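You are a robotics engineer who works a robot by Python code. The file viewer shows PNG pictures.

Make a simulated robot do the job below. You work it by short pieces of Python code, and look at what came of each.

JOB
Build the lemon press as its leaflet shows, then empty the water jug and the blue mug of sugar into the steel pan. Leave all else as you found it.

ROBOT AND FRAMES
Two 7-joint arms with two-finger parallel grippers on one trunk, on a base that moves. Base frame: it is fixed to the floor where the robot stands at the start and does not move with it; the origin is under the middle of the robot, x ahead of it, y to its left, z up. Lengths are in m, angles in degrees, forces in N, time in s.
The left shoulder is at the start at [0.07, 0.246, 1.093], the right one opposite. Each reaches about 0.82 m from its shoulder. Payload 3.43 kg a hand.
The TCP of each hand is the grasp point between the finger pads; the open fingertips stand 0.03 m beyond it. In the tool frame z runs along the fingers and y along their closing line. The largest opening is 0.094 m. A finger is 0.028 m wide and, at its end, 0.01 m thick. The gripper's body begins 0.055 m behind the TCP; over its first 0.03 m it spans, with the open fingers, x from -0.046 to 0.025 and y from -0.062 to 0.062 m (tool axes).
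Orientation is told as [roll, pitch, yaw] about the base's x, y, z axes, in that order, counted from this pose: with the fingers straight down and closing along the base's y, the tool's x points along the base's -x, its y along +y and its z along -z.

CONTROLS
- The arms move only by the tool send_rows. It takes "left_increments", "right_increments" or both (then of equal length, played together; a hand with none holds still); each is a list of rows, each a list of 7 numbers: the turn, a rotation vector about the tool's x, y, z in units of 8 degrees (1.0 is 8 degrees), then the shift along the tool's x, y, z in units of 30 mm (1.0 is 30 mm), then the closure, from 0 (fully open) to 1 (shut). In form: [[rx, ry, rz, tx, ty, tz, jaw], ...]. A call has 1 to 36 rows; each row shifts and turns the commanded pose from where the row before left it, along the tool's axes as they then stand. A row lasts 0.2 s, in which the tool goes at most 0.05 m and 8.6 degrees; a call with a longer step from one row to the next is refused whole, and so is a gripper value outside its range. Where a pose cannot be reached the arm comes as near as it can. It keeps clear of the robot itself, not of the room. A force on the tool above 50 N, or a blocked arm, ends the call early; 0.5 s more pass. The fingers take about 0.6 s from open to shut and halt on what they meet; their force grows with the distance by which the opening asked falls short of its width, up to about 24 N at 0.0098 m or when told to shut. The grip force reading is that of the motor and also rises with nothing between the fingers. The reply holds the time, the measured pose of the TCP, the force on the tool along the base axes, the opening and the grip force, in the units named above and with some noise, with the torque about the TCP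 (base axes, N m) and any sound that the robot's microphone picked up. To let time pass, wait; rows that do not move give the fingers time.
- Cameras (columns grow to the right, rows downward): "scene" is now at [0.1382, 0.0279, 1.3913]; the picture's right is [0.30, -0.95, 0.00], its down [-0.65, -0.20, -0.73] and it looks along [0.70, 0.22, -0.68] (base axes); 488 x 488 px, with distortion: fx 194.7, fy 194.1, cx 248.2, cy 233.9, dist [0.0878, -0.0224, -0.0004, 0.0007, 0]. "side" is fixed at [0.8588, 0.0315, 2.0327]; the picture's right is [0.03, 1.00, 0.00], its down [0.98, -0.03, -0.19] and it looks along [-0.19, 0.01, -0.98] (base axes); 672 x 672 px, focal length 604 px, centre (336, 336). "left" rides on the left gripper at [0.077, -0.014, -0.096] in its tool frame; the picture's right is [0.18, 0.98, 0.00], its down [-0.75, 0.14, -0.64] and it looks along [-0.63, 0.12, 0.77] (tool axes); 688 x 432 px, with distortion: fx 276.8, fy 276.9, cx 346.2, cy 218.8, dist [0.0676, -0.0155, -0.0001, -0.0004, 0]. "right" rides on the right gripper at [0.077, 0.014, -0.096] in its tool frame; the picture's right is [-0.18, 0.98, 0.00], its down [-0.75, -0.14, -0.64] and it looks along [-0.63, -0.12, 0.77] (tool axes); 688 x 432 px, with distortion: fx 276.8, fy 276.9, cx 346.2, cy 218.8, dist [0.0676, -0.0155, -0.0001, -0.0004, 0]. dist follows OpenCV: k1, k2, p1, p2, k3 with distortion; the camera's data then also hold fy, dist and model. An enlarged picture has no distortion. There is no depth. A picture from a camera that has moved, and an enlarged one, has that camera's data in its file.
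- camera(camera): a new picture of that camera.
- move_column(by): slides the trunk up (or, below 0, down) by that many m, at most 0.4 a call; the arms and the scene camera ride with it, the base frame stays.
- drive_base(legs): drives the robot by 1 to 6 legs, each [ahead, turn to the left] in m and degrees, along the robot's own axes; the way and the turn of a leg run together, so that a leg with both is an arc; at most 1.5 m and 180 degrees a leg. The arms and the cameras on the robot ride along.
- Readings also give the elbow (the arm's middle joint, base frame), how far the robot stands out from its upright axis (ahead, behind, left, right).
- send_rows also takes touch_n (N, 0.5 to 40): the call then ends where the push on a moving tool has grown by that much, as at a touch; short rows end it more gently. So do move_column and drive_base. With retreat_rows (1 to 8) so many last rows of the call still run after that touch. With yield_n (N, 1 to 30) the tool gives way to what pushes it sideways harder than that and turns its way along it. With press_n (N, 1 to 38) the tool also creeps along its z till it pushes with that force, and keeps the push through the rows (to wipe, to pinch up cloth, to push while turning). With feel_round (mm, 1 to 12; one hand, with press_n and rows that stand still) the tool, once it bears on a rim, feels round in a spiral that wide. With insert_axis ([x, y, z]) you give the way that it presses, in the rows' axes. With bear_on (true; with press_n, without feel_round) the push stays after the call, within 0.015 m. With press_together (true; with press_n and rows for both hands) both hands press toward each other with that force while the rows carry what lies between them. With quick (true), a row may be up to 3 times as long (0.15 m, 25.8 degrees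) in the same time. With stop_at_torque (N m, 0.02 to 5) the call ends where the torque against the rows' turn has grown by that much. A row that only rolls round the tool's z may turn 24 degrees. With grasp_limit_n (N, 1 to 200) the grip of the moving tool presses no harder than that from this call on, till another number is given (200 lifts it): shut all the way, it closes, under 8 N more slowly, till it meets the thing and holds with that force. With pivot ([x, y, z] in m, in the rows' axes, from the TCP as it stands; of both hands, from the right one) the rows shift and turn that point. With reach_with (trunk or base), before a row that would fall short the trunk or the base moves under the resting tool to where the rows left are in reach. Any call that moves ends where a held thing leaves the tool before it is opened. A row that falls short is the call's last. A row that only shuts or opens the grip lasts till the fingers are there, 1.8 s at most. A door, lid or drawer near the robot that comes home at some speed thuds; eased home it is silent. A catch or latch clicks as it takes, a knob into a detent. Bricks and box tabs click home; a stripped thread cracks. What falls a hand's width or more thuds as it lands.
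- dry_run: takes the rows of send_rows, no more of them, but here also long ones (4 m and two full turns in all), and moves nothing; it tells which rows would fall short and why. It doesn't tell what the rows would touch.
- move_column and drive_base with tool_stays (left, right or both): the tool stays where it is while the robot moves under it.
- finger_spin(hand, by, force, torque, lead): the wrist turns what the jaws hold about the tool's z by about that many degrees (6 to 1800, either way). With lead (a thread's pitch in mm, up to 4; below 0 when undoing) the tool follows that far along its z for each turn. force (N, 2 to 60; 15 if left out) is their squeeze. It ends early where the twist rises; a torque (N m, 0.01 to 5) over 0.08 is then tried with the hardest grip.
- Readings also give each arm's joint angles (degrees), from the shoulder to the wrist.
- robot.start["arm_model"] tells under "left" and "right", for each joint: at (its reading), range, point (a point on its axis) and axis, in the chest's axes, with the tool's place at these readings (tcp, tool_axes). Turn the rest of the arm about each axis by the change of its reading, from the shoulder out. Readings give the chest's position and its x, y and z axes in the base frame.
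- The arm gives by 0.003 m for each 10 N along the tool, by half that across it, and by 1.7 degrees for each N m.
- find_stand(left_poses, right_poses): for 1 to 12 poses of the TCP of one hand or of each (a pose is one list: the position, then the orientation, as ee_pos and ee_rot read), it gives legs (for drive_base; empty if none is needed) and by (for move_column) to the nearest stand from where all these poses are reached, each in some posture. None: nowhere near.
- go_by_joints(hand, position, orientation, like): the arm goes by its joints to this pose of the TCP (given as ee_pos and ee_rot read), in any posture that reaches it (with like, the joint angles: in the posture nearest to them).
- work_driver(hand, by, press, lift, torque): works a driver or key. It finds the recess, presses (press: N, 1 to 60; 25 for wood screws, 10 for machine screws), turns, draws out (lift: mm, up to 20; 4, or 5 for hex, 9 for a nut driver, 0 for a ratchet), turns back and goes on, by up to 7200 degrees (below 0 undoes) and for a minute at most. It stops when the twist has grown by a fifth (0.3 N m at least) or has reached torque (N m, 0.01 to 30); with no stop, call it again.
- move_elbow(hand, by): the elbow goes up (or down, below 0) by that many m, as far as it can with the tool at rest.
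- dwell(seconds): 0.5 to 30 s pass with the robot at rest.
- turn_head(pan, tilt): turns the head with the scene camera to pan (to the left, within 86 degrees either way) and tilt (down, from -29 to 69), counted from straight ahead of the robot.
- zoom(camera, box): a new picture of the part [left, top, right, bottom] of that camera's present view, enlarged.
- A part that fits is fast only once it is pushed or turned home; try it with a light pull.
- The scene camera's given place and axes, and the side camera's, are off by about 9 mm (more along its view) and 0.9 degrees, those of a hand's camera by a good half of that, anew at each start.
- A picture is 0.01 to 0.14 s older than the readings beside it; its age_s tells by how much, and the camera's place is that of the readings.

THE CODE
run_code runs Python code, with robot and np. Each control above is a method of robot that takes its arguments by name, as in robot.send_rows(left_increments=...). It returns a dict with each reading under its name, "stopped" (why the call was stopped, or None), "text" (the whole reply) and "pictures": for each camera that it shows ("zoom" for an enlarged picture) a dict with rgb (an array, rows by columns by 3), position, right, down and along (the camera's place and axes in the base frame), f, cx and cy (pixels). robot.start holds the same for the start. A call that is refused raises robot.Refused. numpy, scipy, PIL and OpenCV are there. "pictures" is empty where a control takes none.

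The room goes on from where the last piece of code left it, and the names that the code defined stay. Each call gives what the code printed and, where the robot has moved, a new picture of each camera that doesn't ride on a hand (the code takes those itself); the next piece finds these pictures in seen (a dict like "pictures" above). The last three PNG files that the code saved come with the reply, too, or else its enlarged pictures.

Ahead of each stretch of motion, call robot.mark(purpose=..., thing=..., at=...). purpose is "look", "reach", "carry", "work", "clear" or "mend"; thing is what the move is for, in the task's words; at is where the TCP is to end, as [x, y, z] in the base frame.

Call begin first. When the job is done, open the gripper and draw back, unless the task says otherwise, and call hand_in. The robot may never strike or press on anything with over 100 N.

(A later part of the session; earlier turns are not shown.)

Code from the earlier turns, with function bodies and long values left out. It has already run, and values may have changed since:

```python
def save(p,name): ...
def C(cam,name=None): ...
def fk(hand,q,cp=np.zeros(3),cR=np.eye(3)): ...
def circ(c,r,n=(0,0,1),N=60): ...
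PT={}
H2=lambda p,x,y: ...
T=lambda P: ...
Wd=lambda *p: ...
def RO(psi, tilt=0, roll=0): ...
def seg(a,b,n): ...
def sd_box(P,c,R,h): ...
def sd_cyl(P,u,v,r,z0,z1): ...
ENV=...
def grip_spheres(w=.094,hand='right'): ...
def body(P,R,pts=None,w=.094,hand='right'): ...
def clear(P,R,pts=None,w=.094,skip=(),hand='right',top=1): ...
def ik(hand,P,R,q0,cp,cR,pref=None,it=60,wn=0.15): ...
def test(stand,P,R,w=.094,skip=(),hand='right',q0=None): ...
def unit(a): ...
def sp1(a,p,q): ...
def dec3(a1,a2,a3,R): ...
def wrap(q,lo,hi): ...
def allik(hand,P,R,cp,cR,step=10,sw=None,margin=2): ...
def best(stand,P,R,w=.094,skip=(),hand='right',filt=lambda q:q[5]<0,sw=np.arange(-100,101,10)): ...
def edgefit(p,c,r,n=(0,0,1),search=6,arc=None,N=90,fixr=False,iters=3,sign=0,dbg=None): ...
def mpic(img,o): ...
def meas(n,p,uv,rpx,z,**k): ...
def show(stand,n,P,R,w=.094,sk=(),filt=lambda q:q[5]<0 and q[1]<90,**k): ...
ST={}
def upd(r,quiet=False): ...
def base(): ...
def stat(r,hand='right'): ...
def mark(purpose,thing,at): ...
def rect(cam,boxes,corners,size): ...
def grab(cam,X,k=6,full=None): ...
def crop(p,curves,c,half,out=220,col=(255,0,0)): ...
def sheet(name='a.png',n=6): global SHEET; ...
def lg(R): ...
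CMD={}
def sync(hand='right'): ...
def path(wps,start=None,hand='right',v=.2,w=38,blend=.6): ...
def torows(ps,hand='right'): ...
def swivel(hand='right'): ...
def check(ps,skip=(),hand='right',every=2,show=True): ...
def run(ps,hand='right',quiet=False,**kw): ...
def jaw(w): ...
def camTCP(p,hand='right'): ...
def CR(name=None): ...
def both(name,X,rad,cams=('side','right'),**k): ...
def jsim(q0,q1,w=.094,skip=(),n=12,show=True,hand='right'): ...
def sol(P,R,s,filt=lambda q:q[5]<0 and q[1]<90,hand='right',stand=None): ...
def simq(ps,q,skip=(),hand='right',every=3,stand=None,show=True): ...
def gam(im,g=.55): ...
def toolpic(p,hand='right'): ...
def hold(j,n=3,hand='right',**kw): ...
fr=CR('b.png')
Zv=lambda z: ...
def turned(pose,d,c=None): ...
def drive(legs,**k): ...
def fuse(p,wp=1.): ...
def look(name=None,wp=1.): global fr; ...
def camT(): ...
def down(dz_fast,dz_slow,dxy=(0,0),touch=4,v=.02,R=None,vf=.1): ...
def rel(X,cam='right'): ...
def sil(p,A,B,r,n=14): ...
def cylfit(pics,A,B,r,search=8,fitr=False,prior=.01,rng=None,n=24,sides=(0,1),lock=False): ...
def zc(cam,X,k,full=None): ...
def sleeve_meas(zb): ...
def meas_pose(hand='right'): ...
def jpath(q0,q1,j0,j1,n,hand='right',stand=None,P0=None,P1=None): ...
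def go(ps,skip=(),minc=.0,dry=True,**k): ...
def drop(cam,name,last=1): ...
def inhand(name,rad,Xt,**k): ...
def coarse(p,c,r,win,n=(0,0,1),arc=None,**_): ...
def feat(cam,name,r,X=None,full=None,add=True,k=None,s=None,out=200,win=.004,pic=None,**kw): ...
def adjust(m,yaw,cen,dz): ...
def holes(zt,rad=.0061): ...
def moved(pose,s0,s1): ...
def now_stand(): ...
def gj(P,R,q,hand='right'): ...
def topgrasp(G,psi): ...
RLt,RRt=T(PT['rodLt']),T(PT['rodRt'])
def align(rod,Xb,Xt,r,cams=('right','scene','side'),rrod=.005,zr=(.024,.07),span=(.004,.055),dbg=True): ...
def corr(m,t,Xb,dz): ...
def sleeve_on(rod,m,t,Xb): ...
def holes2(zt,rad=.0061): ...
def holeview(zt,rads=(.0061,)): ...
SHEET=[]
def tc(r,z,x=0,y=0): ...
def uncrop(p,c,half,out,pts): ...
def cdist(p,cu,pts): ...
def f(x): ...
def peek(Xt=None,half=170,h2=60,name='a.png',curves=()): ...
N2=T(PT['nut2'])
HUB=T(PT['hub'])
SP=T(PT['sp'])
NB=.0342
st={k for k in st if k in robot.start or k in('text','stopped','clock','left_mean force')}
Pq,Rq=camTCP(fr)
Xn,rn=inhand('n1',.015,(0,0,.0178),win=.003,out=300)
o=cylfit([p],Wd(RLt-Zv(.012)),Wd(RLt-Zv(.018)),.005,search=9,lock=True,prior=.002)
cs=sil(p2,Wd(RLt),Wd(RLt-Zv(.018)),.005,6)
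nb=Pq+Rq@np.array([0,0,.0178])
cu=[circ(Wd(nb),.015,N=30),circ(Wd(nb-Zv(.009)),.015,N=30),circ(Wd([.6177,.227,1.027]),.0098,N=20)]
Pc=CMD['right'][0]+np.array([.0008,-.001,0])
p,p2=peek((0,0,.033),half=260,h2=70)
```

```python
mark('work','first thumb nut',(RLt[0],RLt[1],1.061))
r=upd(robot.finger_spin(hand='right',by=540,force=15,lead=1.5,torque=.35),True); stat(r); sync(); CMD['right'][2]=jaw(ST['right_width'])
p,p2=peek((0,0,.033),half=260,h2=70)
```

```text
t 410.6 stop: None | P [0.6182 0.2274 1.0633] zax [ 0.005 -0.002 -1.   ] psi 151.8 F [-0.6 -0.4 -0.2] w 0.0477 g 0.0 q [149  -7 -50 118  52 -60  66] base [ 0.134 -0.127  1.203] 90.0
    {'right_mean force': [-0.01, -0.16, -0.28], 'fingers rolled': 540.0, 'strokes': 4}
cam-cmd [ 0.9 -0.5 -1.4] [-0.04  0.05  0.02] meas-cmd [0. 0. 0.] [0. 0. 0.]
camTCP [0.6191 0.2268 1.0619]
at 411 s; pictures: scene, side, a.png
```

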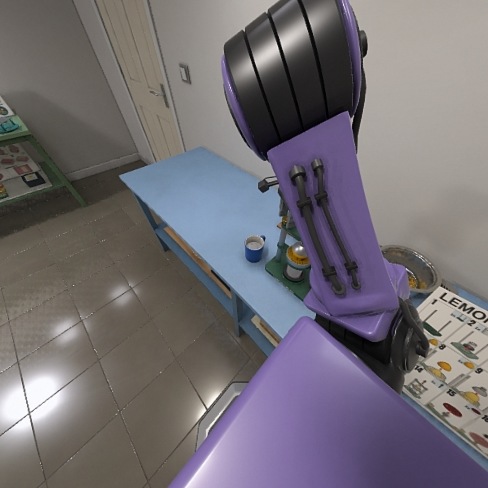

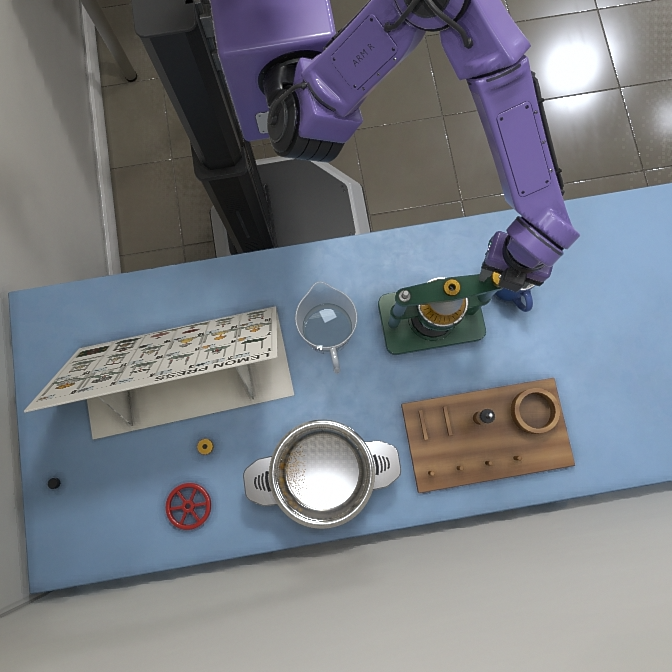

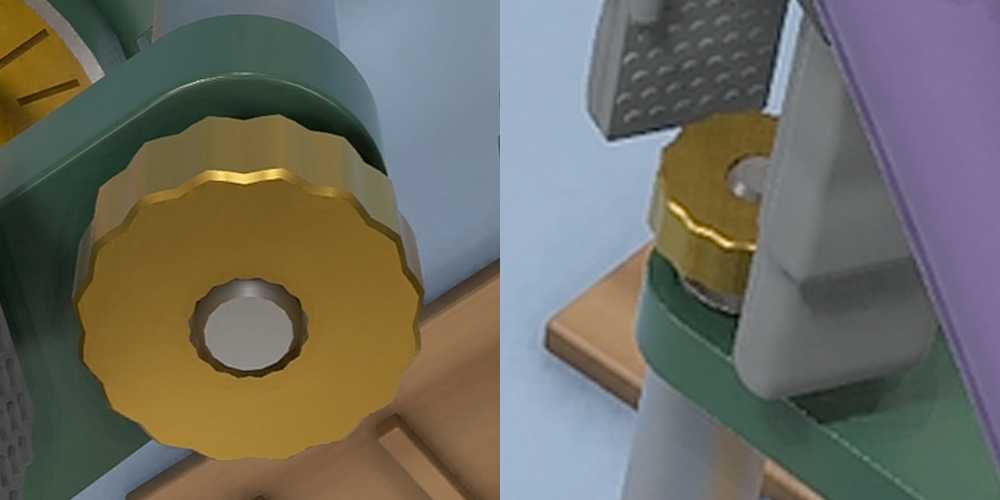

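```python
r=upd(robot.finger_spin(hand='right',by=1440,force=15,lead=1.5,torque=.35),True); stat(r); sync(); CMD['right'][2]=jaw(ST['right_width']); print(swivel())
p,p2=peek((0,0,.033),half=260,h2=70)
SHEET.clear(); fs=C('side')
feat('side','rodRt',.0038,full=fs,add=False,win=.003); feat('side','boss',.0065,X=Wd([.6175,.145,1.031]),full=fs,add=False,win=.003); sheet('b.png')
```

```text
t 479.1 stop: the twist at the wrist rose to the torque asked for | P [0.6169 0.2273 1.0601] zax [-0.001 -0.006 -1.   ] psi 114.9 F [ 0.4  0.1 -0.3] w 0.0477 g 0.1 q [152  -4 -48 118  46 -58 106] base [ 0.133 -0.128  1.204] 90.0
    {'right_mean force': [-0.27, -0.2, -0.32], 'fingers rolled': 933.0, 'strokes': 8}
-23.240228382007817
cam-cmd [-0.  -1.6 -0.5] [ 0.14 -0.03  0.1 ] meas-cmd [0. 0. 0.] [0. 0. 0.]
camTCP [0.6169 0.2258 1.0596]
side rodRt [0.6175 0.0634 1.0463] d [0.  0.2] D 8.0 e 0.24
side boss [0.6172 0.1449 1.031 ] d [-0.3 -0.1] D 13.0 e 0.13
at 479 s; pictures: scene, side, a.png, b.png
```

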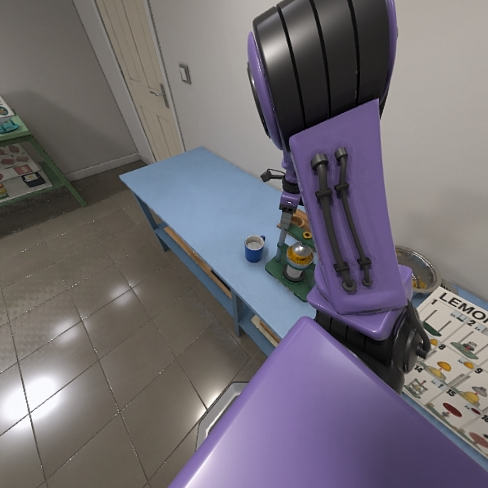

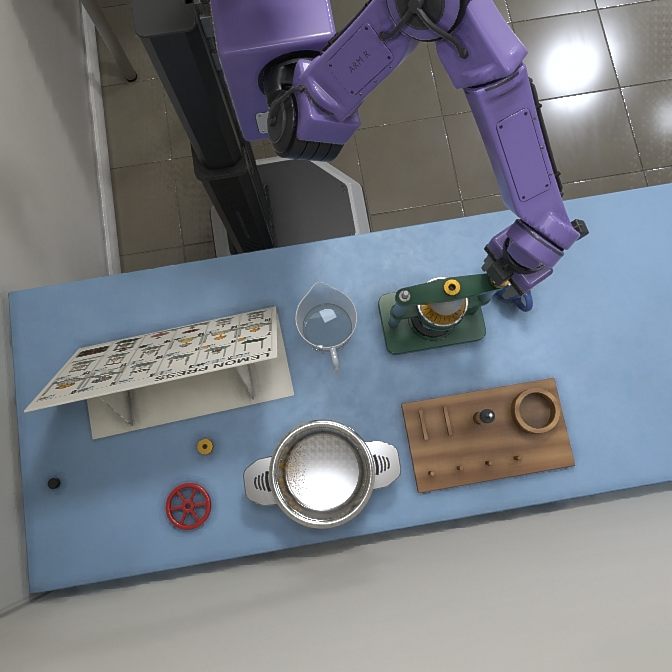

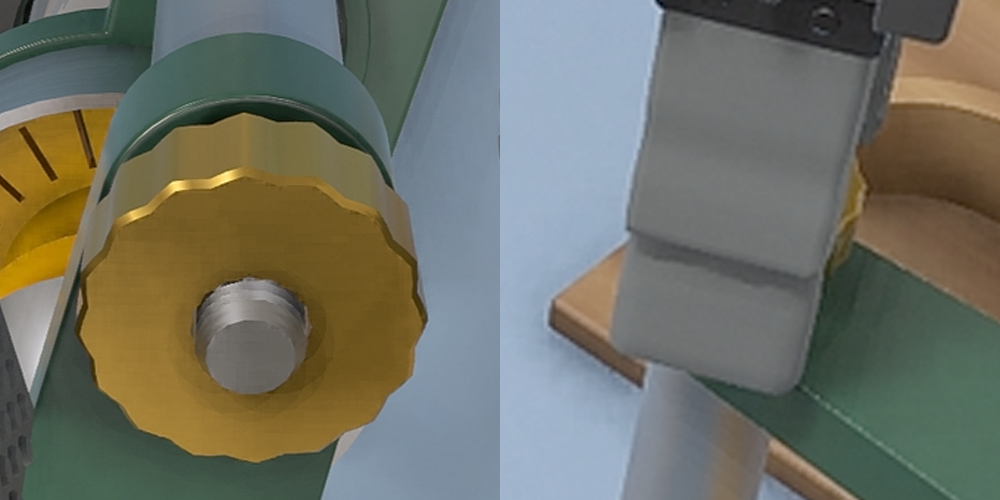

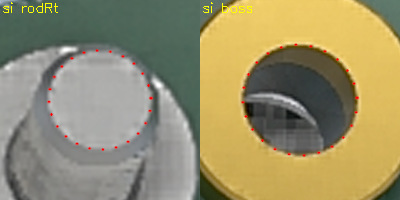

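```python
ENV.pop('nut1',None)
s0=now_stand()
for stand in [(.134,-.10,60,1.204),(.134,-.115,62,1.204),(.134,-.127,65,1.204),(.134,-.127,60,1.204)]:
    print(stand)
    for psi in (30,60,90,120,270): show(stand,'nut2 %d'%psi,np.array([N2[0],N2[1],.8145]),RO(psi),.044,('table',))
    for psi in (90,180):show(stand,'hub %d'%psi,np.array([HUB[0],HUB[1],.812]),RO(psi),.094,('table',))
    show(stand,'sp',np.array([SP[0],SP[1],.878]),RO(180),.045,('table','spindle'))
    show(stand,'sp hi',np.array([SP[0],SP[1],.98]),RO(180),.045,('table','spindle'))
    show(stand,'rodR',np.array([RRt[0],RRt[1],1.06]),RO(180),.045,('table','bar','rodR'))
    show(stand,'boss hi',np.array([RRt[0],.145,1.15]),RO(180),.045,('table','bar','rodR'))
```

```text
(0.134, -0.1, 60, 1.204)
   nut2 30 (0.021, 'strut', 'hand') 0 [167  67 -76  84   8 -32 134] ok [-70] [0]
   nut2 60 (0.015, 'strut', 'hand') 0 [167  67 -76  84   8 -32 104] ok [-70] [0]
   nut2 90 (0.016, 'strut', 'hand') 0 [167  67 -76  84   8 -32  74] ok [-70] [0]
   nut2 120 (0.015, 'strut', 'hand') 0 [167  67 -76  84   8 -32  44] ok [-70] [0]
   nut2 270 (0.016, 'strut', 'hand') 0 [ 167   67  -76   84    8  -32 -106] ok [-70] [0]
   hub 90 (0.028, 'leaf', 'fore') 0 [ 71  84  19  32  18 -66  83] ok [-70] [20]
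   hub 180 (0.028, 'leaf', 'fore') 0 [ 71  84  19  32  18 -66  -7] ok [-70] [20]
   sp (0.045, 'stand', 'hand') 0 [103  21  -5  47  18 -65  56] ok [-100] [100]
   sp hi (0.113, 'bar', 'hand') 0 [118  19 -10  55  20 -72  58] ok [-100] [100]
   rodR (0.027, 'slR', 'hand') -10 [167  -6 -19 128  28 -49  44] ok [-20] [90]
   boss hi (0.088, 'rodL', 'hand') -10 [168  -7 -12 109  31 -71  64] ok [-20] [100]
(0.134, -0.115, 62, 1.204)
   nut2 30 (0.021, 'strut', 'hand') -10 [154  65 -71  86  28 -33 121] ok [-70] [-10]
   nut2 60 (0.015, 'strut', 'hand') -10 [154  65 -71  86  28 -33  91] ok [-70] [-10]
   nut2 90 (0.016, 'strut', 'hand') -10 [154  65 -71  86  28 -33  61] ok [-70] [-10]
   nut2 120 (0.015, 'strut', 'hand') -10 [154  65 -71  86  28 -33  31] ok [-70] [-10]
   nut2 270 (0.016, 'strut', 'hand') -10 [ 154   65  -71   86   28  -33 -119] ok [-70] [-10]
   hub 90 (0.035, 'leaf', 'fore') 0 [ 91  86  -1  36  17 -63  83] ok [-70] [10]
   hub 180 (0.035, 'leaf', 'fore') 0 [ 91  86  -1  36  17 -63  -7] ok [-70] [10]
   sp (0.045, 'stand', 'hand') 0 [102  23  -5  45  18 -65  57] ok [-100] [100]
   sp hi (0.113, 'bar', 'hand') 0 [117  21 -10  54  20 -73  59] ok [-100] [100]
   rodR (0.027, 'slR', 'hand') -10 [166  -6 -20 127  28 -49  45] ok [-20] [90]
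   boss hi (0.088, 'rodL', 'hand') -10 [167  -7 -14 109  31 -71  64] ok [-20] [100]
(0.134, -0.127, 65, 1.204)
   nut2 30 (0.021, 'strut', 'hand') -10 [160  66 -79  86  28 -32 120] ok [-70] [-10]
   nut2 60 (0.015, 'strut', 'hand') -10 [160  66 -79  86  28 -32  90] ok [-70] [-10]
   nut2 90 (0.016, 'strut', 'hand') -10 [160  66 -79  86  28 -32  60] ok [-70] [-10]
   nut2 120 (0.015, 'strut', 'hand') -10 [160  66 -79  86  28 -32  30] ok [-70] [-10]
   nut2 270 (0.016, 'strut', 'hand') -10 [ 160   66  -79   86   28  -32 -120] ok [-70] [-10]
   hub 90 (0.038, 'leaf', 'fore') 0 [141  89 -51  37  17 -62  82] ok [-70] [0]
   hub 180 (0.037, 'leaf', 'fore') 0 [141  89 -51  37  17 -62  -8] ok [-70] [0]
   sp (0.045, 'stand', 'hand') 0 [103  25  -6  47  18 -65  57] ok [-100] [100]
   sp hi (0.113, 'bar', 'hand') 0 [119  23 -12  55  20 -72  59] ok [-100] [100]
   rodR (0.027, 'slR', 'hand') -10 [166  -5 -23 128  28 -49  45] ok [-20] [-10]
   boss hi (0.088, 'rodL', 'hand') -10 [167  -6 -16 109  31 -71  65] ok [-20] [100]
(0.134, -0.127, 60, 1.204)
   nut2 30 (0.021, 'strut', 'hand') 0 [161  65 -70  87   8 -30 136] ok [-60] [0]
   nut2 60 (0.015, 'strut', 'hand') 0 [161  65 -70  87   8 -30 106] ok [-60] [0]
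   nut2 90 (0.016, 'strut', 'hand') 0 [161  65 -70  87   8 -30  76] ok [-60] [0]
   nut2 120 (0.015, 'strut', 'hand') 0 [161  65 -70  87   8 -30  46] ok [-60] [0]
   nut2 270 (0.016, 'strut', 'hand') 0 [ 161   65  -70   87    8  -30 -104] ok [-60] [0]
   hub 90 (0.042, 'leaf', 'fore') 0 [107  82 -17  41  16 -60  84] ok [-70] [20]
   hub 180 (0.042, 'leaf', 'fore') 0 [107  82 -17  41  16 -60  -6] ok [-70] [20]
   sp (0.045, 'stand', 'hand') 0 [ 96  19  -2  35  20 -72  60] ok [-100] [100]
   sp hi (0.113, 'bar', 'hand') 0 [112  18  -7  45  22 -78  62] ok [-100] [100]
   rodR (0.027, 'slR', 'hand') 0 [166   3 -13 124  13 -49  60] ok [-20] [100]
   boss hi (0.088, 'rodL', 'hand') 0 [165   1  -5 104  20 -72  75] ok [-20] [100]
at 479 s; pictures: none, as the robot has not moved
```

```python
Pc,Rc,jc=CMD['right']
ps0=path([((Pc[0],Pc[1],1.11),RO(115),jaw(.044),.1)]); q0=simq(ps0,ST['right_joint angles'],skip=('bar','rodL'),show=False)
import io,contextlib
def seq(stand,verbose=False):
    pose=moved(ps0[-1],s0,stand); q=q0; out=[]
    legs=[('toN2',[((.78,-.22,1.11),RO(90),None),((.81,-.35,1.05),None,None),((N2[0],N2[1],.8145),None,None)],('table',)),
     ('toR',[((.81,-.35,1.05),None,None),((.78,-.22,1.10),None,None),((RRt[0],RRt[1],1.10),RO(130),None),((RRt[0],RRt[1],1.06),None,None)],('table','bar','rodR')),
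     ('toSP',[((RRt[0],RRt[1],1.10),None,None),((.78,.17,1.08),RO(150),None),((SP[0],SP[1],.98),None,None),((SP[0],SP[1],.878),None,None)],('table','bar','rodR','spindle')),
     ('toB',[((SP[0],SP[1],1.0),None,None),((.75,.17,1.14),None,None),((RRt[0],.145,1.14),None,None),((RRt[0],.145,1.08),None,None)],('table','bar','spindle')),
     ('toW',[((RRt[0],.145,1.14),None,None),((.80,-.18,1.12),RO(120),None),((.89,-.38,1.0),None,None),((HUB[0],HUB[1],.812),None,None)],('table','bar')),
     ('toB2',[((.89,-.38,1.0),None,None),((.80,-.18,1.14),None,None),((RRt[0],.145,1.14),None,None),((RRt[0],.145,1.10),None,None)],('table','bar'))]
    for n,w,sk_ in legs:
        ps=path(w,start=pose); b=io.StringIO()
        with contextlib.redirect_stdout(b): q=simq(ps,q,skip=sk_,stand=stand,show=verbose)
        print(' ',n,b.getvalue().strip(),q.round().astype(int)); pose=ps[-1]
for stand in [(.134,-.127,60,1.204),(.134,-.10,55,1.204),(.134,-.115,62,1.204),(.134,-.08,52,1.204)]:
    print(stand); seq(stand)
```

```text
worst (0.03, 'slL', 'hand', 0) rows 6 maxerr 0.000 maxdq 2
(0.134, -0.127, 60, 1.204)
  toN2 worst (0.016, 'strut', 'hand', 15) rows 17 maxerr 0.000 maxdq 6 [150  63 -64  87  23 -31  66]
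  toR worst (0.016, 'strut', 'hand', 0) rows 22 maxerr 0.000 maxdq 6 [160 -16 -21 124  45 -55  87]
  toSP worst (0.033, 'slR', 'hand', 0) rows 15 maxerr 0.000 maxdq 10 [ 95  13 -20  35  42 -73  85]
  toB worst (0.043, 'rodL', 'hand', 15) rows 16 maxerr 0.000 maxdq 8 [155 -15 -15 109  42 -62  83]
  toW worst (0.036, 'leaf', 'fore', 24) rows 25 maxerr 0.000 maxdq 9 [146  88 -38  41  -6 -62  62]
  toB2 worst (0.045, 'leaf', 'fore', 0) rows 25 maxerr 0.000 maxdq 12 [155 -22 -21 108  52 -70 109]
(0.134, -0.1, 55, 1.204)
  toN2 worst (0.016, 'strut', 'hand', 15) rows 17 maxerr 0.000 maxdq 6 [142  61 -55  85  23 -32  66]
  toR worst (0.016, 'strut', 'hand', 0) rows 22 maxerr 0.000 maxdq 6 [161 -17 -18 124  45 -55  86]
  toSP worst (0.033, 'slR', 'hand', 0) rows 15 maxerr 0.000 maxdq 10 [ 94  10 -19  34  41 -74  85]
  toB worst (0.043, 'rodL', 'hand', 15) rows 16 maxerr 0.000 maxdq 8 [157 -17 -12 109  42 -62  81]
  toW worst (0.03, 'leaf', 'fore', 24) rows 25 maxerr 0.000 maxdq 30 [ 86  80  10  35  10 -64  57]
  toB2 worst (0.036, 'leaf', 'fore', 0) rows 25 maxerr 0.000 maxdq 37 [158 -21 -15 108  49 -68 110]
(0.134, -0.115, 62, 1.204)
  toN2 worst (0.016, 'strut', 'hand', 16) rows 18 maxerr 0.000 maxdq 6 [158  66 -73  86  23 -32  64]
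  toR worst (0.016, 'strut', 'hand', 0) rows 22 maxerr 0.000 maxdq 6 [162 -15 -24 127  43 -53  85]
  toSP worst (0.033, 'slR', 'hand', 0) rows 15 maxerr 0.000 maxdq 10 [100  15 -21  45  40 -67  80]
  toB worst (0.043, 'rodL', 'hand', 15) rows 16 maxerr 0.000 maxdq 8 [158 -14 -18 113  41 -61  81]
  toW worst (0.032, 'leaf', 'fore', 24) rows 25 maxerr 0.000 maxdq 8 [162  90 -60  36   3 -64  57]
  toB2 worst (0.041, 'leaf', 'fore', 0) rows 25 maxerr 0.000 maxdq 8 [157 -22 -24 112  52 -69 106]
(0.134, -0.08, 52, 1.204)
  toN2 worst (0.016, 'strut', 'hand', 14) rows 16 maxerr 0.000 maxdq 7 [137  60 -51  83  23 -34  66]
  toR worst (0.016, 'strut', 'hand', 0) rows 22 maxerr 0.000 maxdq 6 [162 -18 -16 124  44 -55  84]
  toSP worst (0.033, 'slR', 'hand', 0) rows 15 maxerr 0.000 maxdq 10 [ 95   8 -18  35  40 -73  84]
  toB worst (0.043, 'rodL', 'hand', 15) rows 16 maxerr 0.000 maxdq 8 [158 -18 -10 109  42 -62  80]
  toW worst (0.019, 'leaf', 'fore', 24) rows 25 maxerr 0.000 maxdq 24 [ 75  73  11  27  23 -68  55]
  toB2 worst (0.029, 'leaf', 'fore', 0) rows 25 maxerr 0.000 maxdq 28 [160 -19 -11 109  44 -66 111]
at 479 s; pictures: none, as the robot has not moved
```

```python
mark('clear','first thumb nut',ps0[-1][0])
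go(ps0,skip=('bar','rodL'),quiet=True)
mark('reach','second thumb nut',(N2[0],N2[1],.8145))
r=drive([[0,-30]])
print(now_stand(),CMD['right'][0])
ps=path([((.78,-.22,1.11),RO(90),jaw(.044)),((.812,-.35,1.04),None,None),((N2[0]+.003,N2[1],.90),None,None),((N2[0],N2[1],.850),None,None,.1)],v=.22)
q=simq(ps,ST['right_joint angles'],skip=('table',),every=2)
print(robot.dry_run(right_increments=torows(ps[:36]))['text'])
```

```text
worst (0.03, 'slL', 'hand', 0) rows 6 maxerr 0.000 maxdq 2
t 483.4 stop: None | P [ 0.7291 -0.0637  1.1102] zax [-0.003  0.004 -1.   ] psi 84.8 F [0.2 0.1 0.1] w 0.0444 g 0.1 q [156  -7 -50 116  46 -67 111] base [ 0.133 -0.128  1.204] 60.2
(np.float64(0.1331226381796409), np.float64(-0.1281017299028097), 60.150000000000006, np.float64(1.2039)) [ 0.7291 -0.0637  1.1102]
   1 [ 0.738 -0.092  1.11 ] [157  -5 -53 116  44 -66 107] e0.000 sw-22 (0.072, 'leaf', 'hand')
   3 [ 0.763 -0.167  1.11 ] [159   3 -62 113  39 -65  96] e0.000 sw-18 (0.054, 'leaf', 'hand')
   5 [ 0.786 -0.247  1.093] [160  14 -70 108  34 -63  86] e0.000 sw-14 (0.061, 'leaf', 'hand')
   7 [ 0.804 -0.318  1.052] [162  26 -76 101  31 -58  78] e0.000 sw-12 (0.066, 'leaf', 'hand')
   9 [ 0.809 -0.352  0.985] [161  38 -77  97  30 -50  71] e0.000 sw-11 (0.04, 'strut', 'hand')
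   11 [ 0.805 -0.355  0.909] [157  49 -73  95  28 -40  67] e0.000 sw-10 (0.02, 'strut', 'hand')
   13 [ 0.803 -0.356  0.864] [154  55 -70  92  26 -35  66] e0.000 sw-9 (0.017, 'strut', 'hand')
   15 [ 0.802 -0.356  0.85 ] [153  57 -68  91  25 -34  66] e0.000 sw-9 (0.016, 'strut', 'hand')
worst (0.016, 'strut', 'hand', 14) rows 16 maxerr 0.000 maxdq 6
every row is in reach
at 483 s; pictures: scene, side
```

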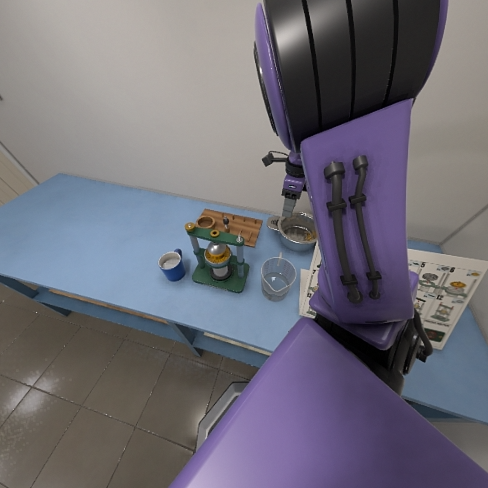

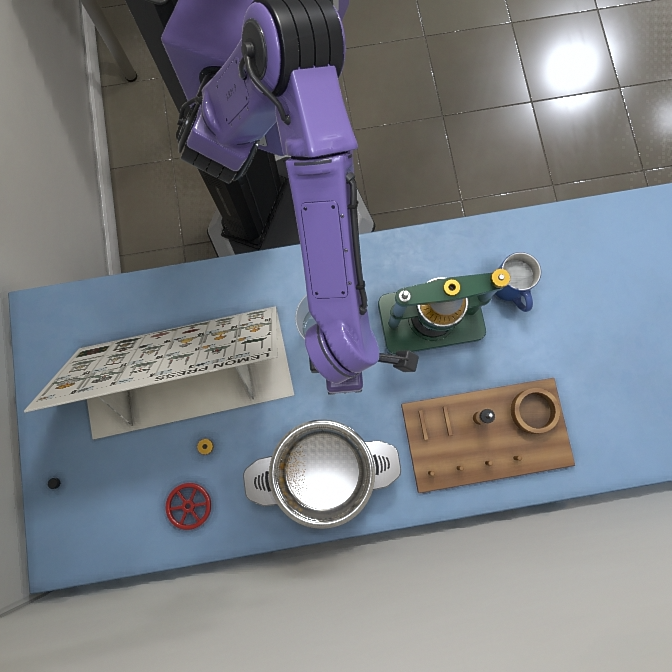

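```python
ps2=path([((N2[0],N2[1],.8145),None,None,.1)],start=ps[-1]); 
with contextlib.redirect_stdout(io.StringIO()): q2=simq(ps2,q,skip=('table',))
cp,cR,_=base(); pts=fk('right',q2,cp,cR)[2]
print(clear(ps2[-1][0],ps2[-1][1],pts,.044,('table',),top=4)); print(pts[3],pts[5]); TL=T(PT['leafTL']);TR=T(PT['leafTR']); print(TL,TR)
S1=seg(pts[5],pts[3],60); S2=seg(TL,TR,100); D=np.linalg.norm(S1[:,None]-S2[None],axis=2); i,j=np.unravel_index(D.argmin(),D.shape); print(D.min(),S1[i],S2[j],np.linalg.norm(S1[i]-pts[5]))
fs=C('side'); pts0=fk('right',ST['right_joint angles'],cp,cR)[2]; pz=zc('side',Wd(pts0[5]*.7+pts0[3]*.3),2.5,fs)
save(crop(pz,sil(pz,Wd(pts0[5]),Wd(pts0[3]),.045,20)+[circ(Wd(pts0[5]),.052)],Wd(pts0[5]*.7+pts0[3]*.3),330,660),'a.png')
```

```text
[(0.016, 'strut', 'hand'), (0.025, 'leaf', 'fore'), (0.041, 'pan', 'hand'), (0.196, 'wallB', 'wrist')]
[ 0.6481 -0.2695  1.2903] [ 0.8017 -0.356   1.0045]
[ 0.6879 -0.1651  1.0442] [ 0.7063 -0.5847  1.0442]
0.07491631985656708 [ 0.7627 -0.334   1.0772] [ 0.6956 -0.3388  1.0442] 0.08537568532976629
at 483 s; pictures: a.png
```

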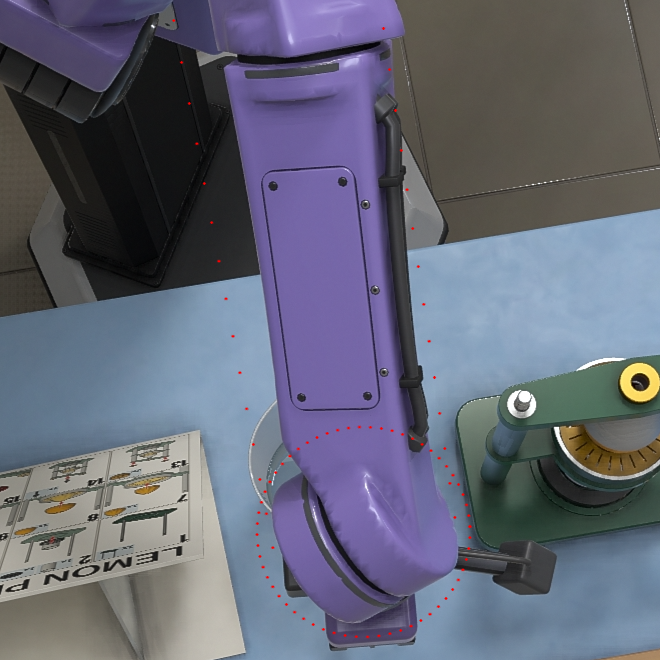

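```python
r=go(ps,skip=('table',))
look('a.png'); print(camTCP(fr)[0]); SHEET.clear()
c,_=feat('right','n2',.015,X=Wd([N2[0],N2[1],.797]),full=fr,add=False,win=.004,out=300)
c2,_=feat('right','n2i',.0052,X=c,full=fr,add=False,win=.002,out=300)
dN=(T(c)+T(c2))/2-camTCP(fr)[0]; print(dN)
print(fr['rgb'].shape)
try:
    feat('right','hub',.0117,full=fr,add=True,win=.004,out=300)
except Exception as e: print(e)
sheet('b.png')
```

```text
worst (0.016, 'strut', 'hand', 14) rows 16 maxerr 0.000 maxdq 6
t 487.1 stop: None | P [ 0.8029 -0.3569  0.8508] zax [-0.002 -0.002 -1.   ] psi 90.1 F [-0.1 -0.4  0. ] w 0.0444 g 0.1 q [143  55 -65  91  40 -37  56] base [ 0.134 -0.128  1.204] 60.2
    {"right joints allow a turn about the tool's z of": [130.0, -250.0]}
    err mm [ 1.2 -0.9  0.8] deg 0.21 swivel -17
cam-cmd [ 0.8 -1.4  0.4] [ 0.02 -0.06  0.08] meas-cmd [ 1.2 -0.9  0.8] [-0.1   0.1   0.15]
[ 0.8026 -0.3574  0.8504]
right n2 [ 0.8021 -0.3557  0.797 ] d [0.3 0.3] D 30.3 e 0.77
right n2i [ 0.802 -0.356  0.797] d [-0.1 -0.3] D 10.6 e 0.51
[-0.0006  0.0016 -0.0534]
(432, 688, 3)
right hub [ 0.9115 -0.4067  0.7907] d [ 0.1 -1.3] D 23.8 e 0.45
at 487 s; pictures: scene, side, a.png, b.png
```

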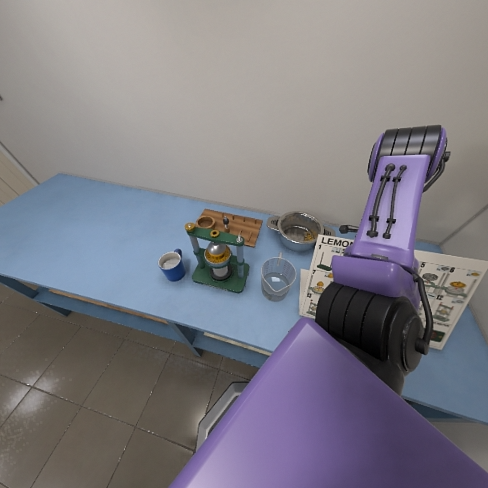

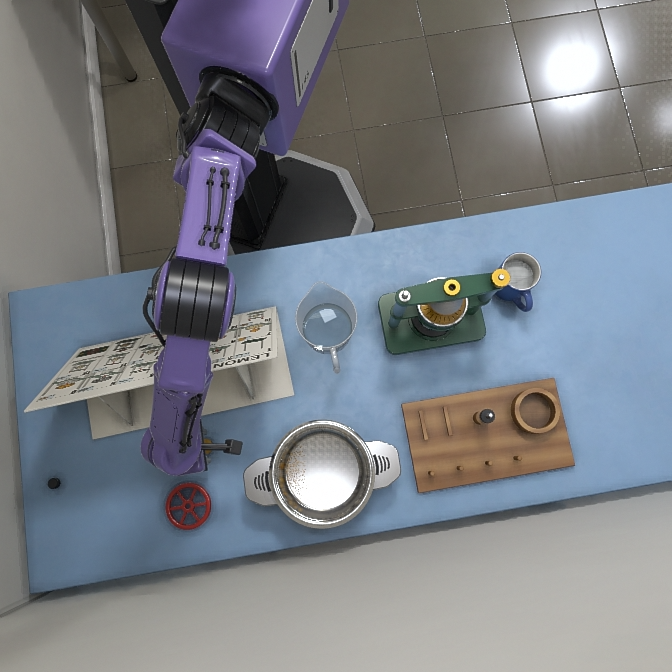

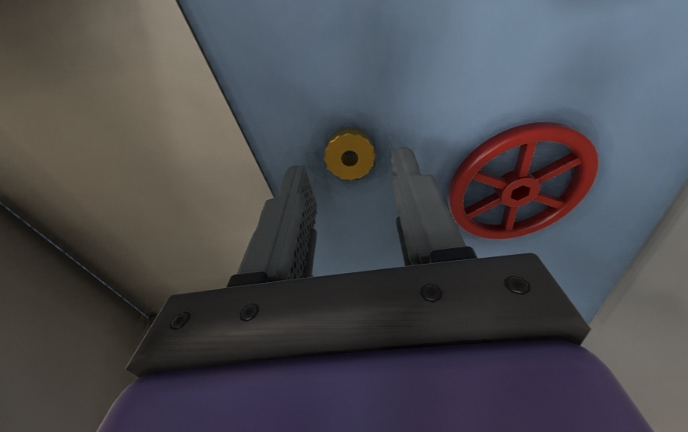

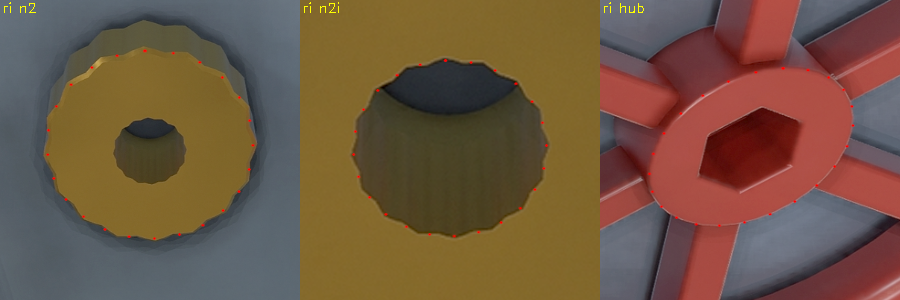

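```python
wheelpic=zc('right',PT['hub'],2.6,fr); wheelside=zc('side',PT['hub'],6,C('side'))
Pc=CMD['right'][0]+np.r_[dN[:2]*.8,0]; Pc[2]=.8145
r=run(path([(Pc+Zv(.012),None,None),(Pc,None,None)],v=.05,blend=.3),quiet=True)
r=hold(1,1,quiet=True); stat(r)
look(); print(camTCP(fr)[0]); SHEET.clear()
Xn,rn=inhand('n2',.015,(0,0,.018),win=.003,out=300); print(Xn,rn)
sheet('b.png')
save(np.hstack([gam(crop(wheelpic,[],PT['hub'],230,700),.6),gam(crop(wheelside,[],PT['hub'],160,700),.7)]),'a.png')
P0=CMD['right'][0].copy()
ps=path([(P0+Zv(.03),None,None,.1),((.812,-.35,1.04),None,None),((.78,-.22,1.11),None,None),((RRt[0]+.01,RRt[1]-.02,1.11),RO(150),None),((RRt[0],RRt[1],1.086),None,None,.06)],v=.22)
q=simq(ps,ST['right_joint angles'],skip=('table','rodR'),every=3)
```

```text
t 489.2 stop: None | P [ 0.8016 -0.3545  0.8138] zax [-0.002 -0.002 -1.   ] psi 90.1 F [-0.8  0.7  0.5] w 0.0317 g 24.1 q [139  60 -59  87  38 -33  57] base [ 0.134 -0.128  1.204] 60.2
    {'right_mean force': [-0.19, 0.34, 0.09], "right joints allow a turn about the tool's z of": [130.0, -250.0]}
cam-cmd [ 0.4 -2.1 -1.4] [ 0.02 -0.02  0.07] meas-cmd [-0.3  1.  -0.7] [-0.07  0.09  0.07]
[ 0.8024 -0.3576  0.8131]
right n2 [ 0.8024 -0.3578  0.7951] d [ 0.  -0.2] D 30.2 e 0.81
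[-0.0002  0.      0.018 ] 0.015083626722008742
   2 [ 0.803 -0.355  0.851] [143  55 -65  91  40 -36  57] e0.000 sw-17 (0.017, 'strut', 'hand')
   5 [ 0.808 -0.352  0.966] [150  39 -76  97  43 -51  62] e0.000 sw-20 (0.056, 'leaf', 'hand')
   8 [ 0.801 -0.305  1.064] [153  22 -78 103  45 -63  72] e0.000 sw-22 (0.087, 'leaf', 'hand')
   11 [ 0.767 -0.2    1.107] [153   4 -69 113  47 -67  79] e0.000 sw-24 (0.072, 'leaf', 'hand')
   14 [ 0.713 -0.104  1.11 ] [158 -10 -55 122  47 -66  72] e0.000 sw-25 (0.061, 'leaf', 'hand')
   17 [ 0.658 -0.009  1.11 ] [162 -19 -38 125  50 -66  67] e0.000 sw-27 (0.077, 'bar', 'hand')
   20 [0.623 0.053 1.098] [163 -22 -27 123  51 -65  66] e0.000 sw-28 (0.048, 'bar', 'hand')
   23 [0.617 0.063 1.086] [161 -22 -25 122  51 -63  66] e0.000 sw-28 (0.036, 'bar', 'hand')
worst (0.016, 'strut', 'hand', 0) rows 24 maxerr 0.000 maxdq 7
at 489 s; pictures: scene, side, b.png, a.png
```

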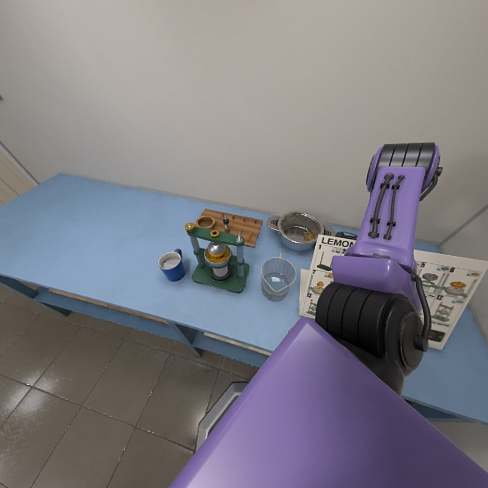

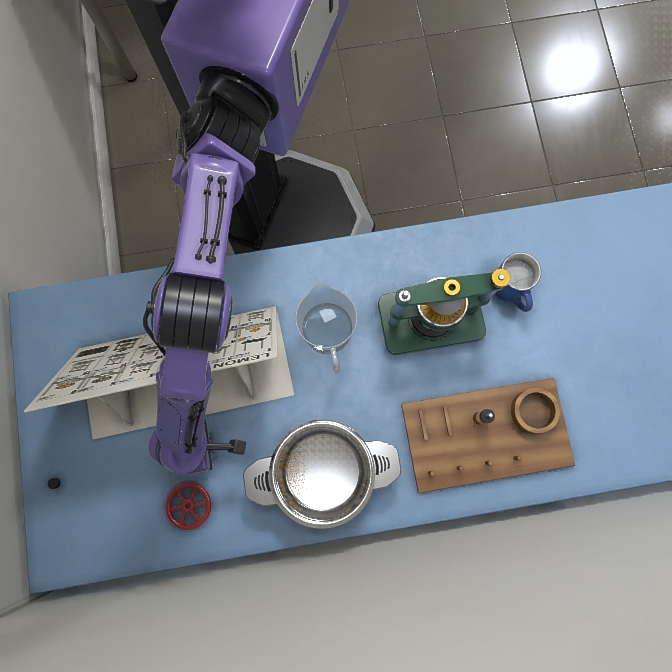

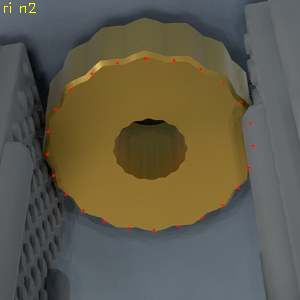

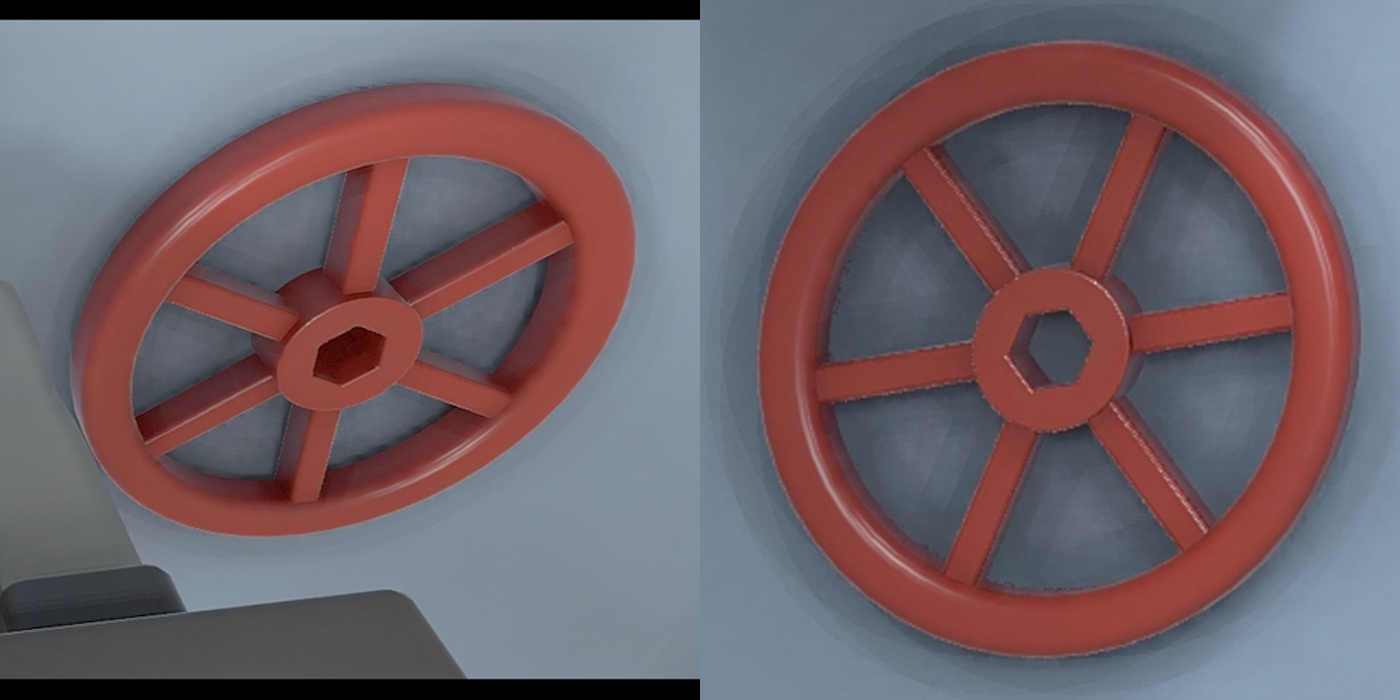

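```python
NB=.0335
mark('carry','second thumb nut',(RRt[0],RRt[1],1.066))
ps=path([(P0+Zv(.03),None,None,.1),((.812,-.35,1.03),None,None),((.785,-.22,1.105),RO(120),None),((RRt[0]+.01,RRt[1]-.02,1.10),RO(195),None),((RRt[0],RRt[1],1.085),RO(200),None,.06)],v=.22,w=41)
q=simq(ps,ST['right_joint angles'],skip=('table','rodR'),every=3)
r=go(ps,skip=('table','rodR'))
p,p2=peek((0,0,.033),half=260,h2=70)
SHEET.clear(); Pq,Rq=camTCP(fr)
Xn,rn=inhand('n2',.015,(0,0,.0175),win=.003,out=300); print(Xn,rn, 'nut',Pq+Rq@np.array([Xn[0],Xn[1],NB]))
cw,rw=feat('right','wR',.0098,X=Wd([RRt[0],RRt[1],1.027]),full=fr,add=False,win=.003,out=300,arc=[(120,280)],fixr=True)
sheet('b.png')
```

```text
2 [ 0.803 -0.355  0.853] [143  54 -65  91  41 -37  57] e0.000 sw-17 (0.017, 'strut', 'hand')
   5 [ 0.809 -0.351  0.973] [151  38 -76  97  44 -51  62] e0.000 sw-21 (0.056, 'leaf', 'hand')
   8 [ 0.8   -0.29   1.065] [155  21 -75 104  41 -61  61] e0.000 sw-19 (0.086, 'leaf', 'hand')
   11 [ 0.767 -0.191  1.103] [159   6 -65 113  38 -64  53] e0.000 sw-17 (0.067, 'leaf', 'hand')
   14 [ 0.717 -0.106  1.103] [164  -4 -51 122  36 -61  42] e0.000 sw-16 (0.06, 'leaf', 'hand')
   17 [ 0.666 -0.02   1.101] [167  -9 -35 125  35 -60  34] e0.000 sw-15 (0.081, 'bar', 'hand')
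   20 [0.626 0.048 1.094] [167 -11 -21 123  35 -59  28] e0.000 sw-15 (0.044, 'bar', 'hand')
   23 [0.617 0.063 1.085] [166 -11 -18 123  35 -57  26] e0.000 sw-15 (0.035, 'bar', 'hand')
worst (0.016, 'strut', 'hand', 0) rows 24 maxerr 0.000 maxdq 6
worst (0.016, 'strut', 'hand', 0) rows 24 maxerr 0.000 maxdq 6
t 494.8 stop: None | P [0.6171 0.0644 1.0852] zax [ 0.004 -0.    -1.   ] psi 199.7 F [ 0.1 -0.7 -0.8] w 0.0313 g 24.2 q [164 -14 -20 122  40 -58  22] base [ 0.133 -0.128  1.204] 60.2
    {"right joints allow a turn about the tool's z of": [20.0, -210.0]}
    err mm [-0.4  1.1  0.2] deg 0.34 swivel -19
cam-cmd [-0.4  2.5  1.5] [ 0.11 -0.22 -0.3 ] meas-cmd [-0.4  1.1  0.2] [-0.03 -0.22 -0.25]
camTCP [0.6171 0.0658 1.0865]
right n2 [0.6171 0.0658 1.069 ] d [-0.1 -0. ] D 30.0 e 0.77
[ 0.0001 -0.      0.0175] 0.014987792742770905 nut [0.6171 0.0658 1.053 ]
right wR [0.6159 0.0645 1.027 ] d [-1.6  1.2] D 19.6 e 0.28
at 495 s; pictures: scene, side, a.png, b.png
```

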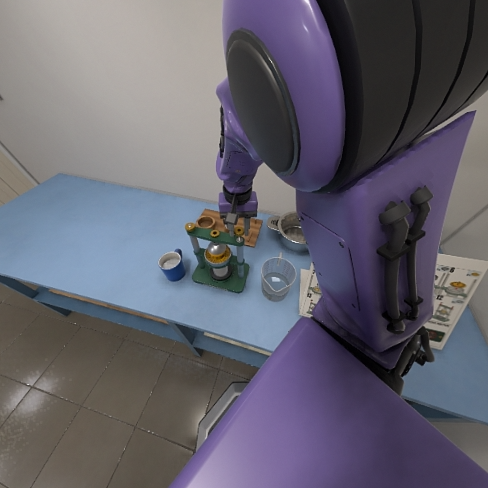

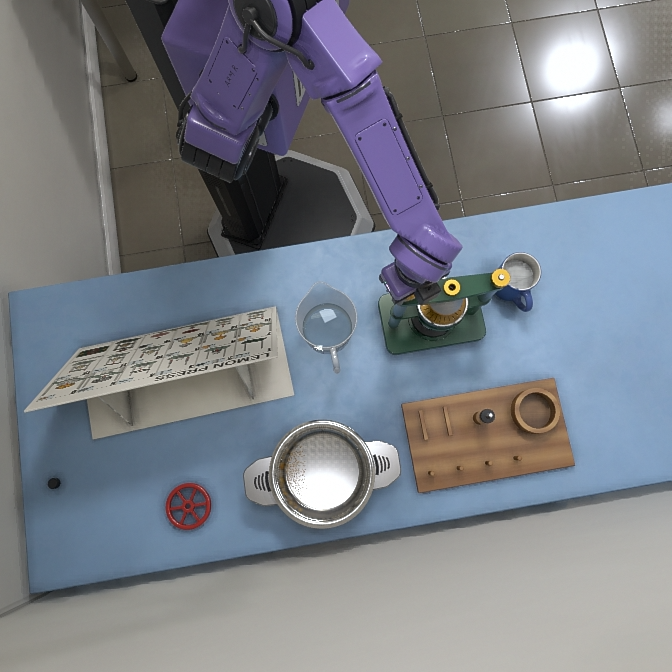

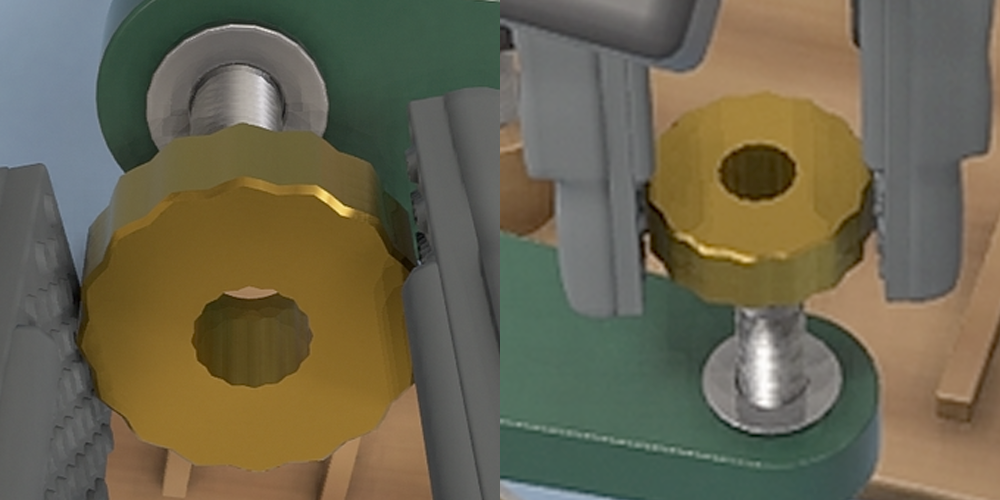

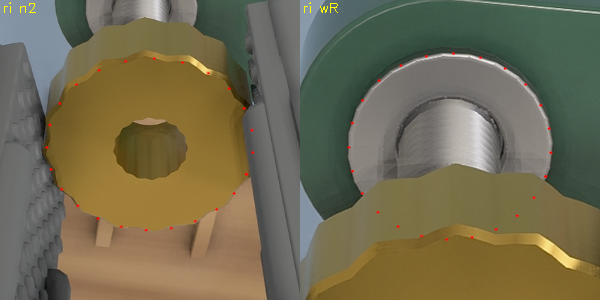

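```python
Pc=CMD['right'][0]+np.array([-.0013,-.0015,0])
r=run(path([(Pc-Zv(.003),None,None),(Pc-Zv(.024),None,None)],v=.012,blend=0),touch_n=4)
p,p2=peek((0,0,.033),half=260,h2=70)
print('nut bottom',CMD['right'][0][2]-NB)
```

```text
t 497.6 stop: stopped in row 11 (right hand): the force on the tool changed by as much as was asked; the commanded pose now lies on the row's line, as far along as the tool got | P [0.616  0.062  1.0643] zax [ 0.003  0.001 -1.   ] psi 199.7 F [ 0.3 -0.5 -0.5] w 0.0313 g 23.8 q [162 -14 -20 124  40 -54  20] base [ 0.133 -0.128  1.204] 60.0
    {"right joints allow a turn about the tool's z of": [20.0, -230.0], 'stopped in row 11 (right hand)': "the force on the tool changed by as much as was asked; the commanded pose now lies on the row's line, as far along as the tool got"}
    err mm [ 0.  -1.   2.7] deg 0.18 swivel -19
    resynced
cam-cmd [0.5 0.2 0.1] [ 0.04 -0.04  0.02] meas-cmd [0. 0. 0.] [0. 0. 0.]
camTCP [0.6165 0.0622 1.0644]
nut bottom 1.0308447723498728
at 498 s; pictures: scene, side, a.png
```

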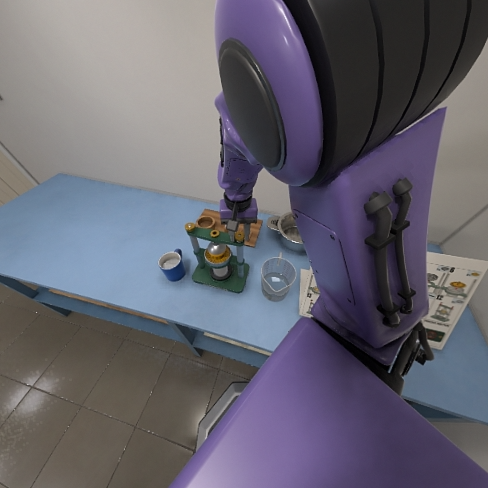

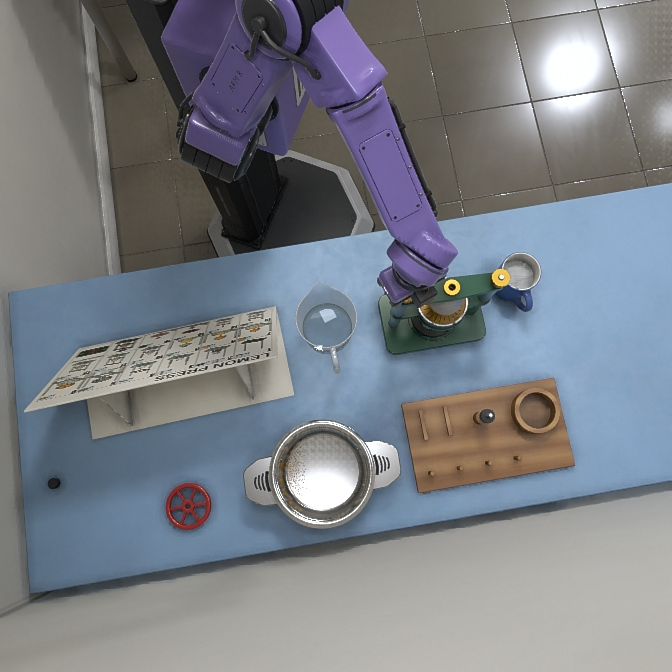

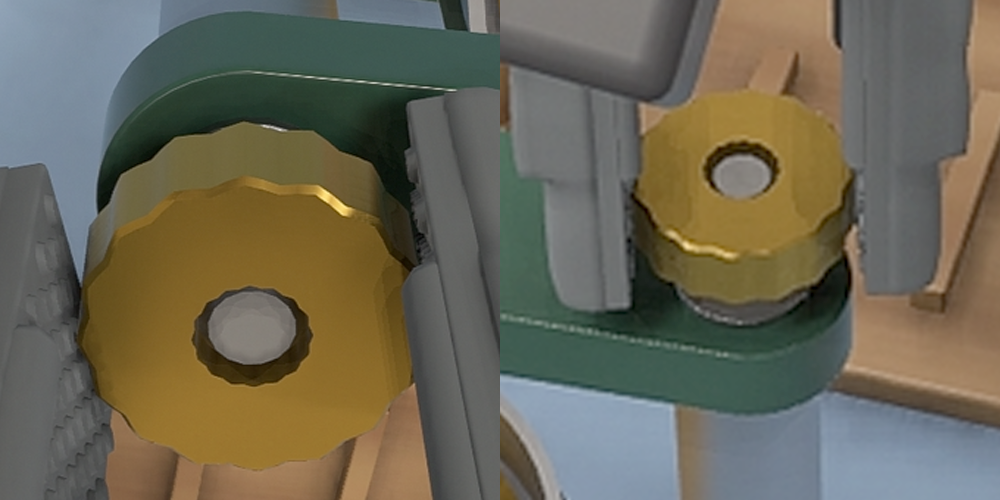

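```python
mark('work','second thumb nut',(RRt[0],RRt[1],1.059))
r=upd(robot.finger_spin(hand='right',by=1800,force=15,lead=1.5,torque=.35),True); stat(r); sync(); CMD['right'][2]=jaw(ST['right_width']); print(swivel())
p,p2=peek((0,0,.033),half=260,h2=70)
```

```text
t 558.2 stop: None | P [0.617  0.0642 1.062 ] zax [ 0.002  0.006 -1.   ] psi 199.8 F [0.6 0.7 0.3] w 0.0494 g 0.1 q [166   6 -12 124  10 -48  42] base [ 0.133 -0.127  1.21 ] 60.2
    {'right_mean force': [0.02, -0.17, -0.04], 'fingers rolled': 900.0, 'strokes': 6}
2.3835150114053625
cam-cmd [ 0.1 -1.3 -0.3] [-0.01  0.21 -0.05] meas-cmd [0. 0. 0.] [0. 0. 0.]
camTCP [0.6171 0.0629 1.0617]
at 558 s; pictures: scene, side, a.png
```

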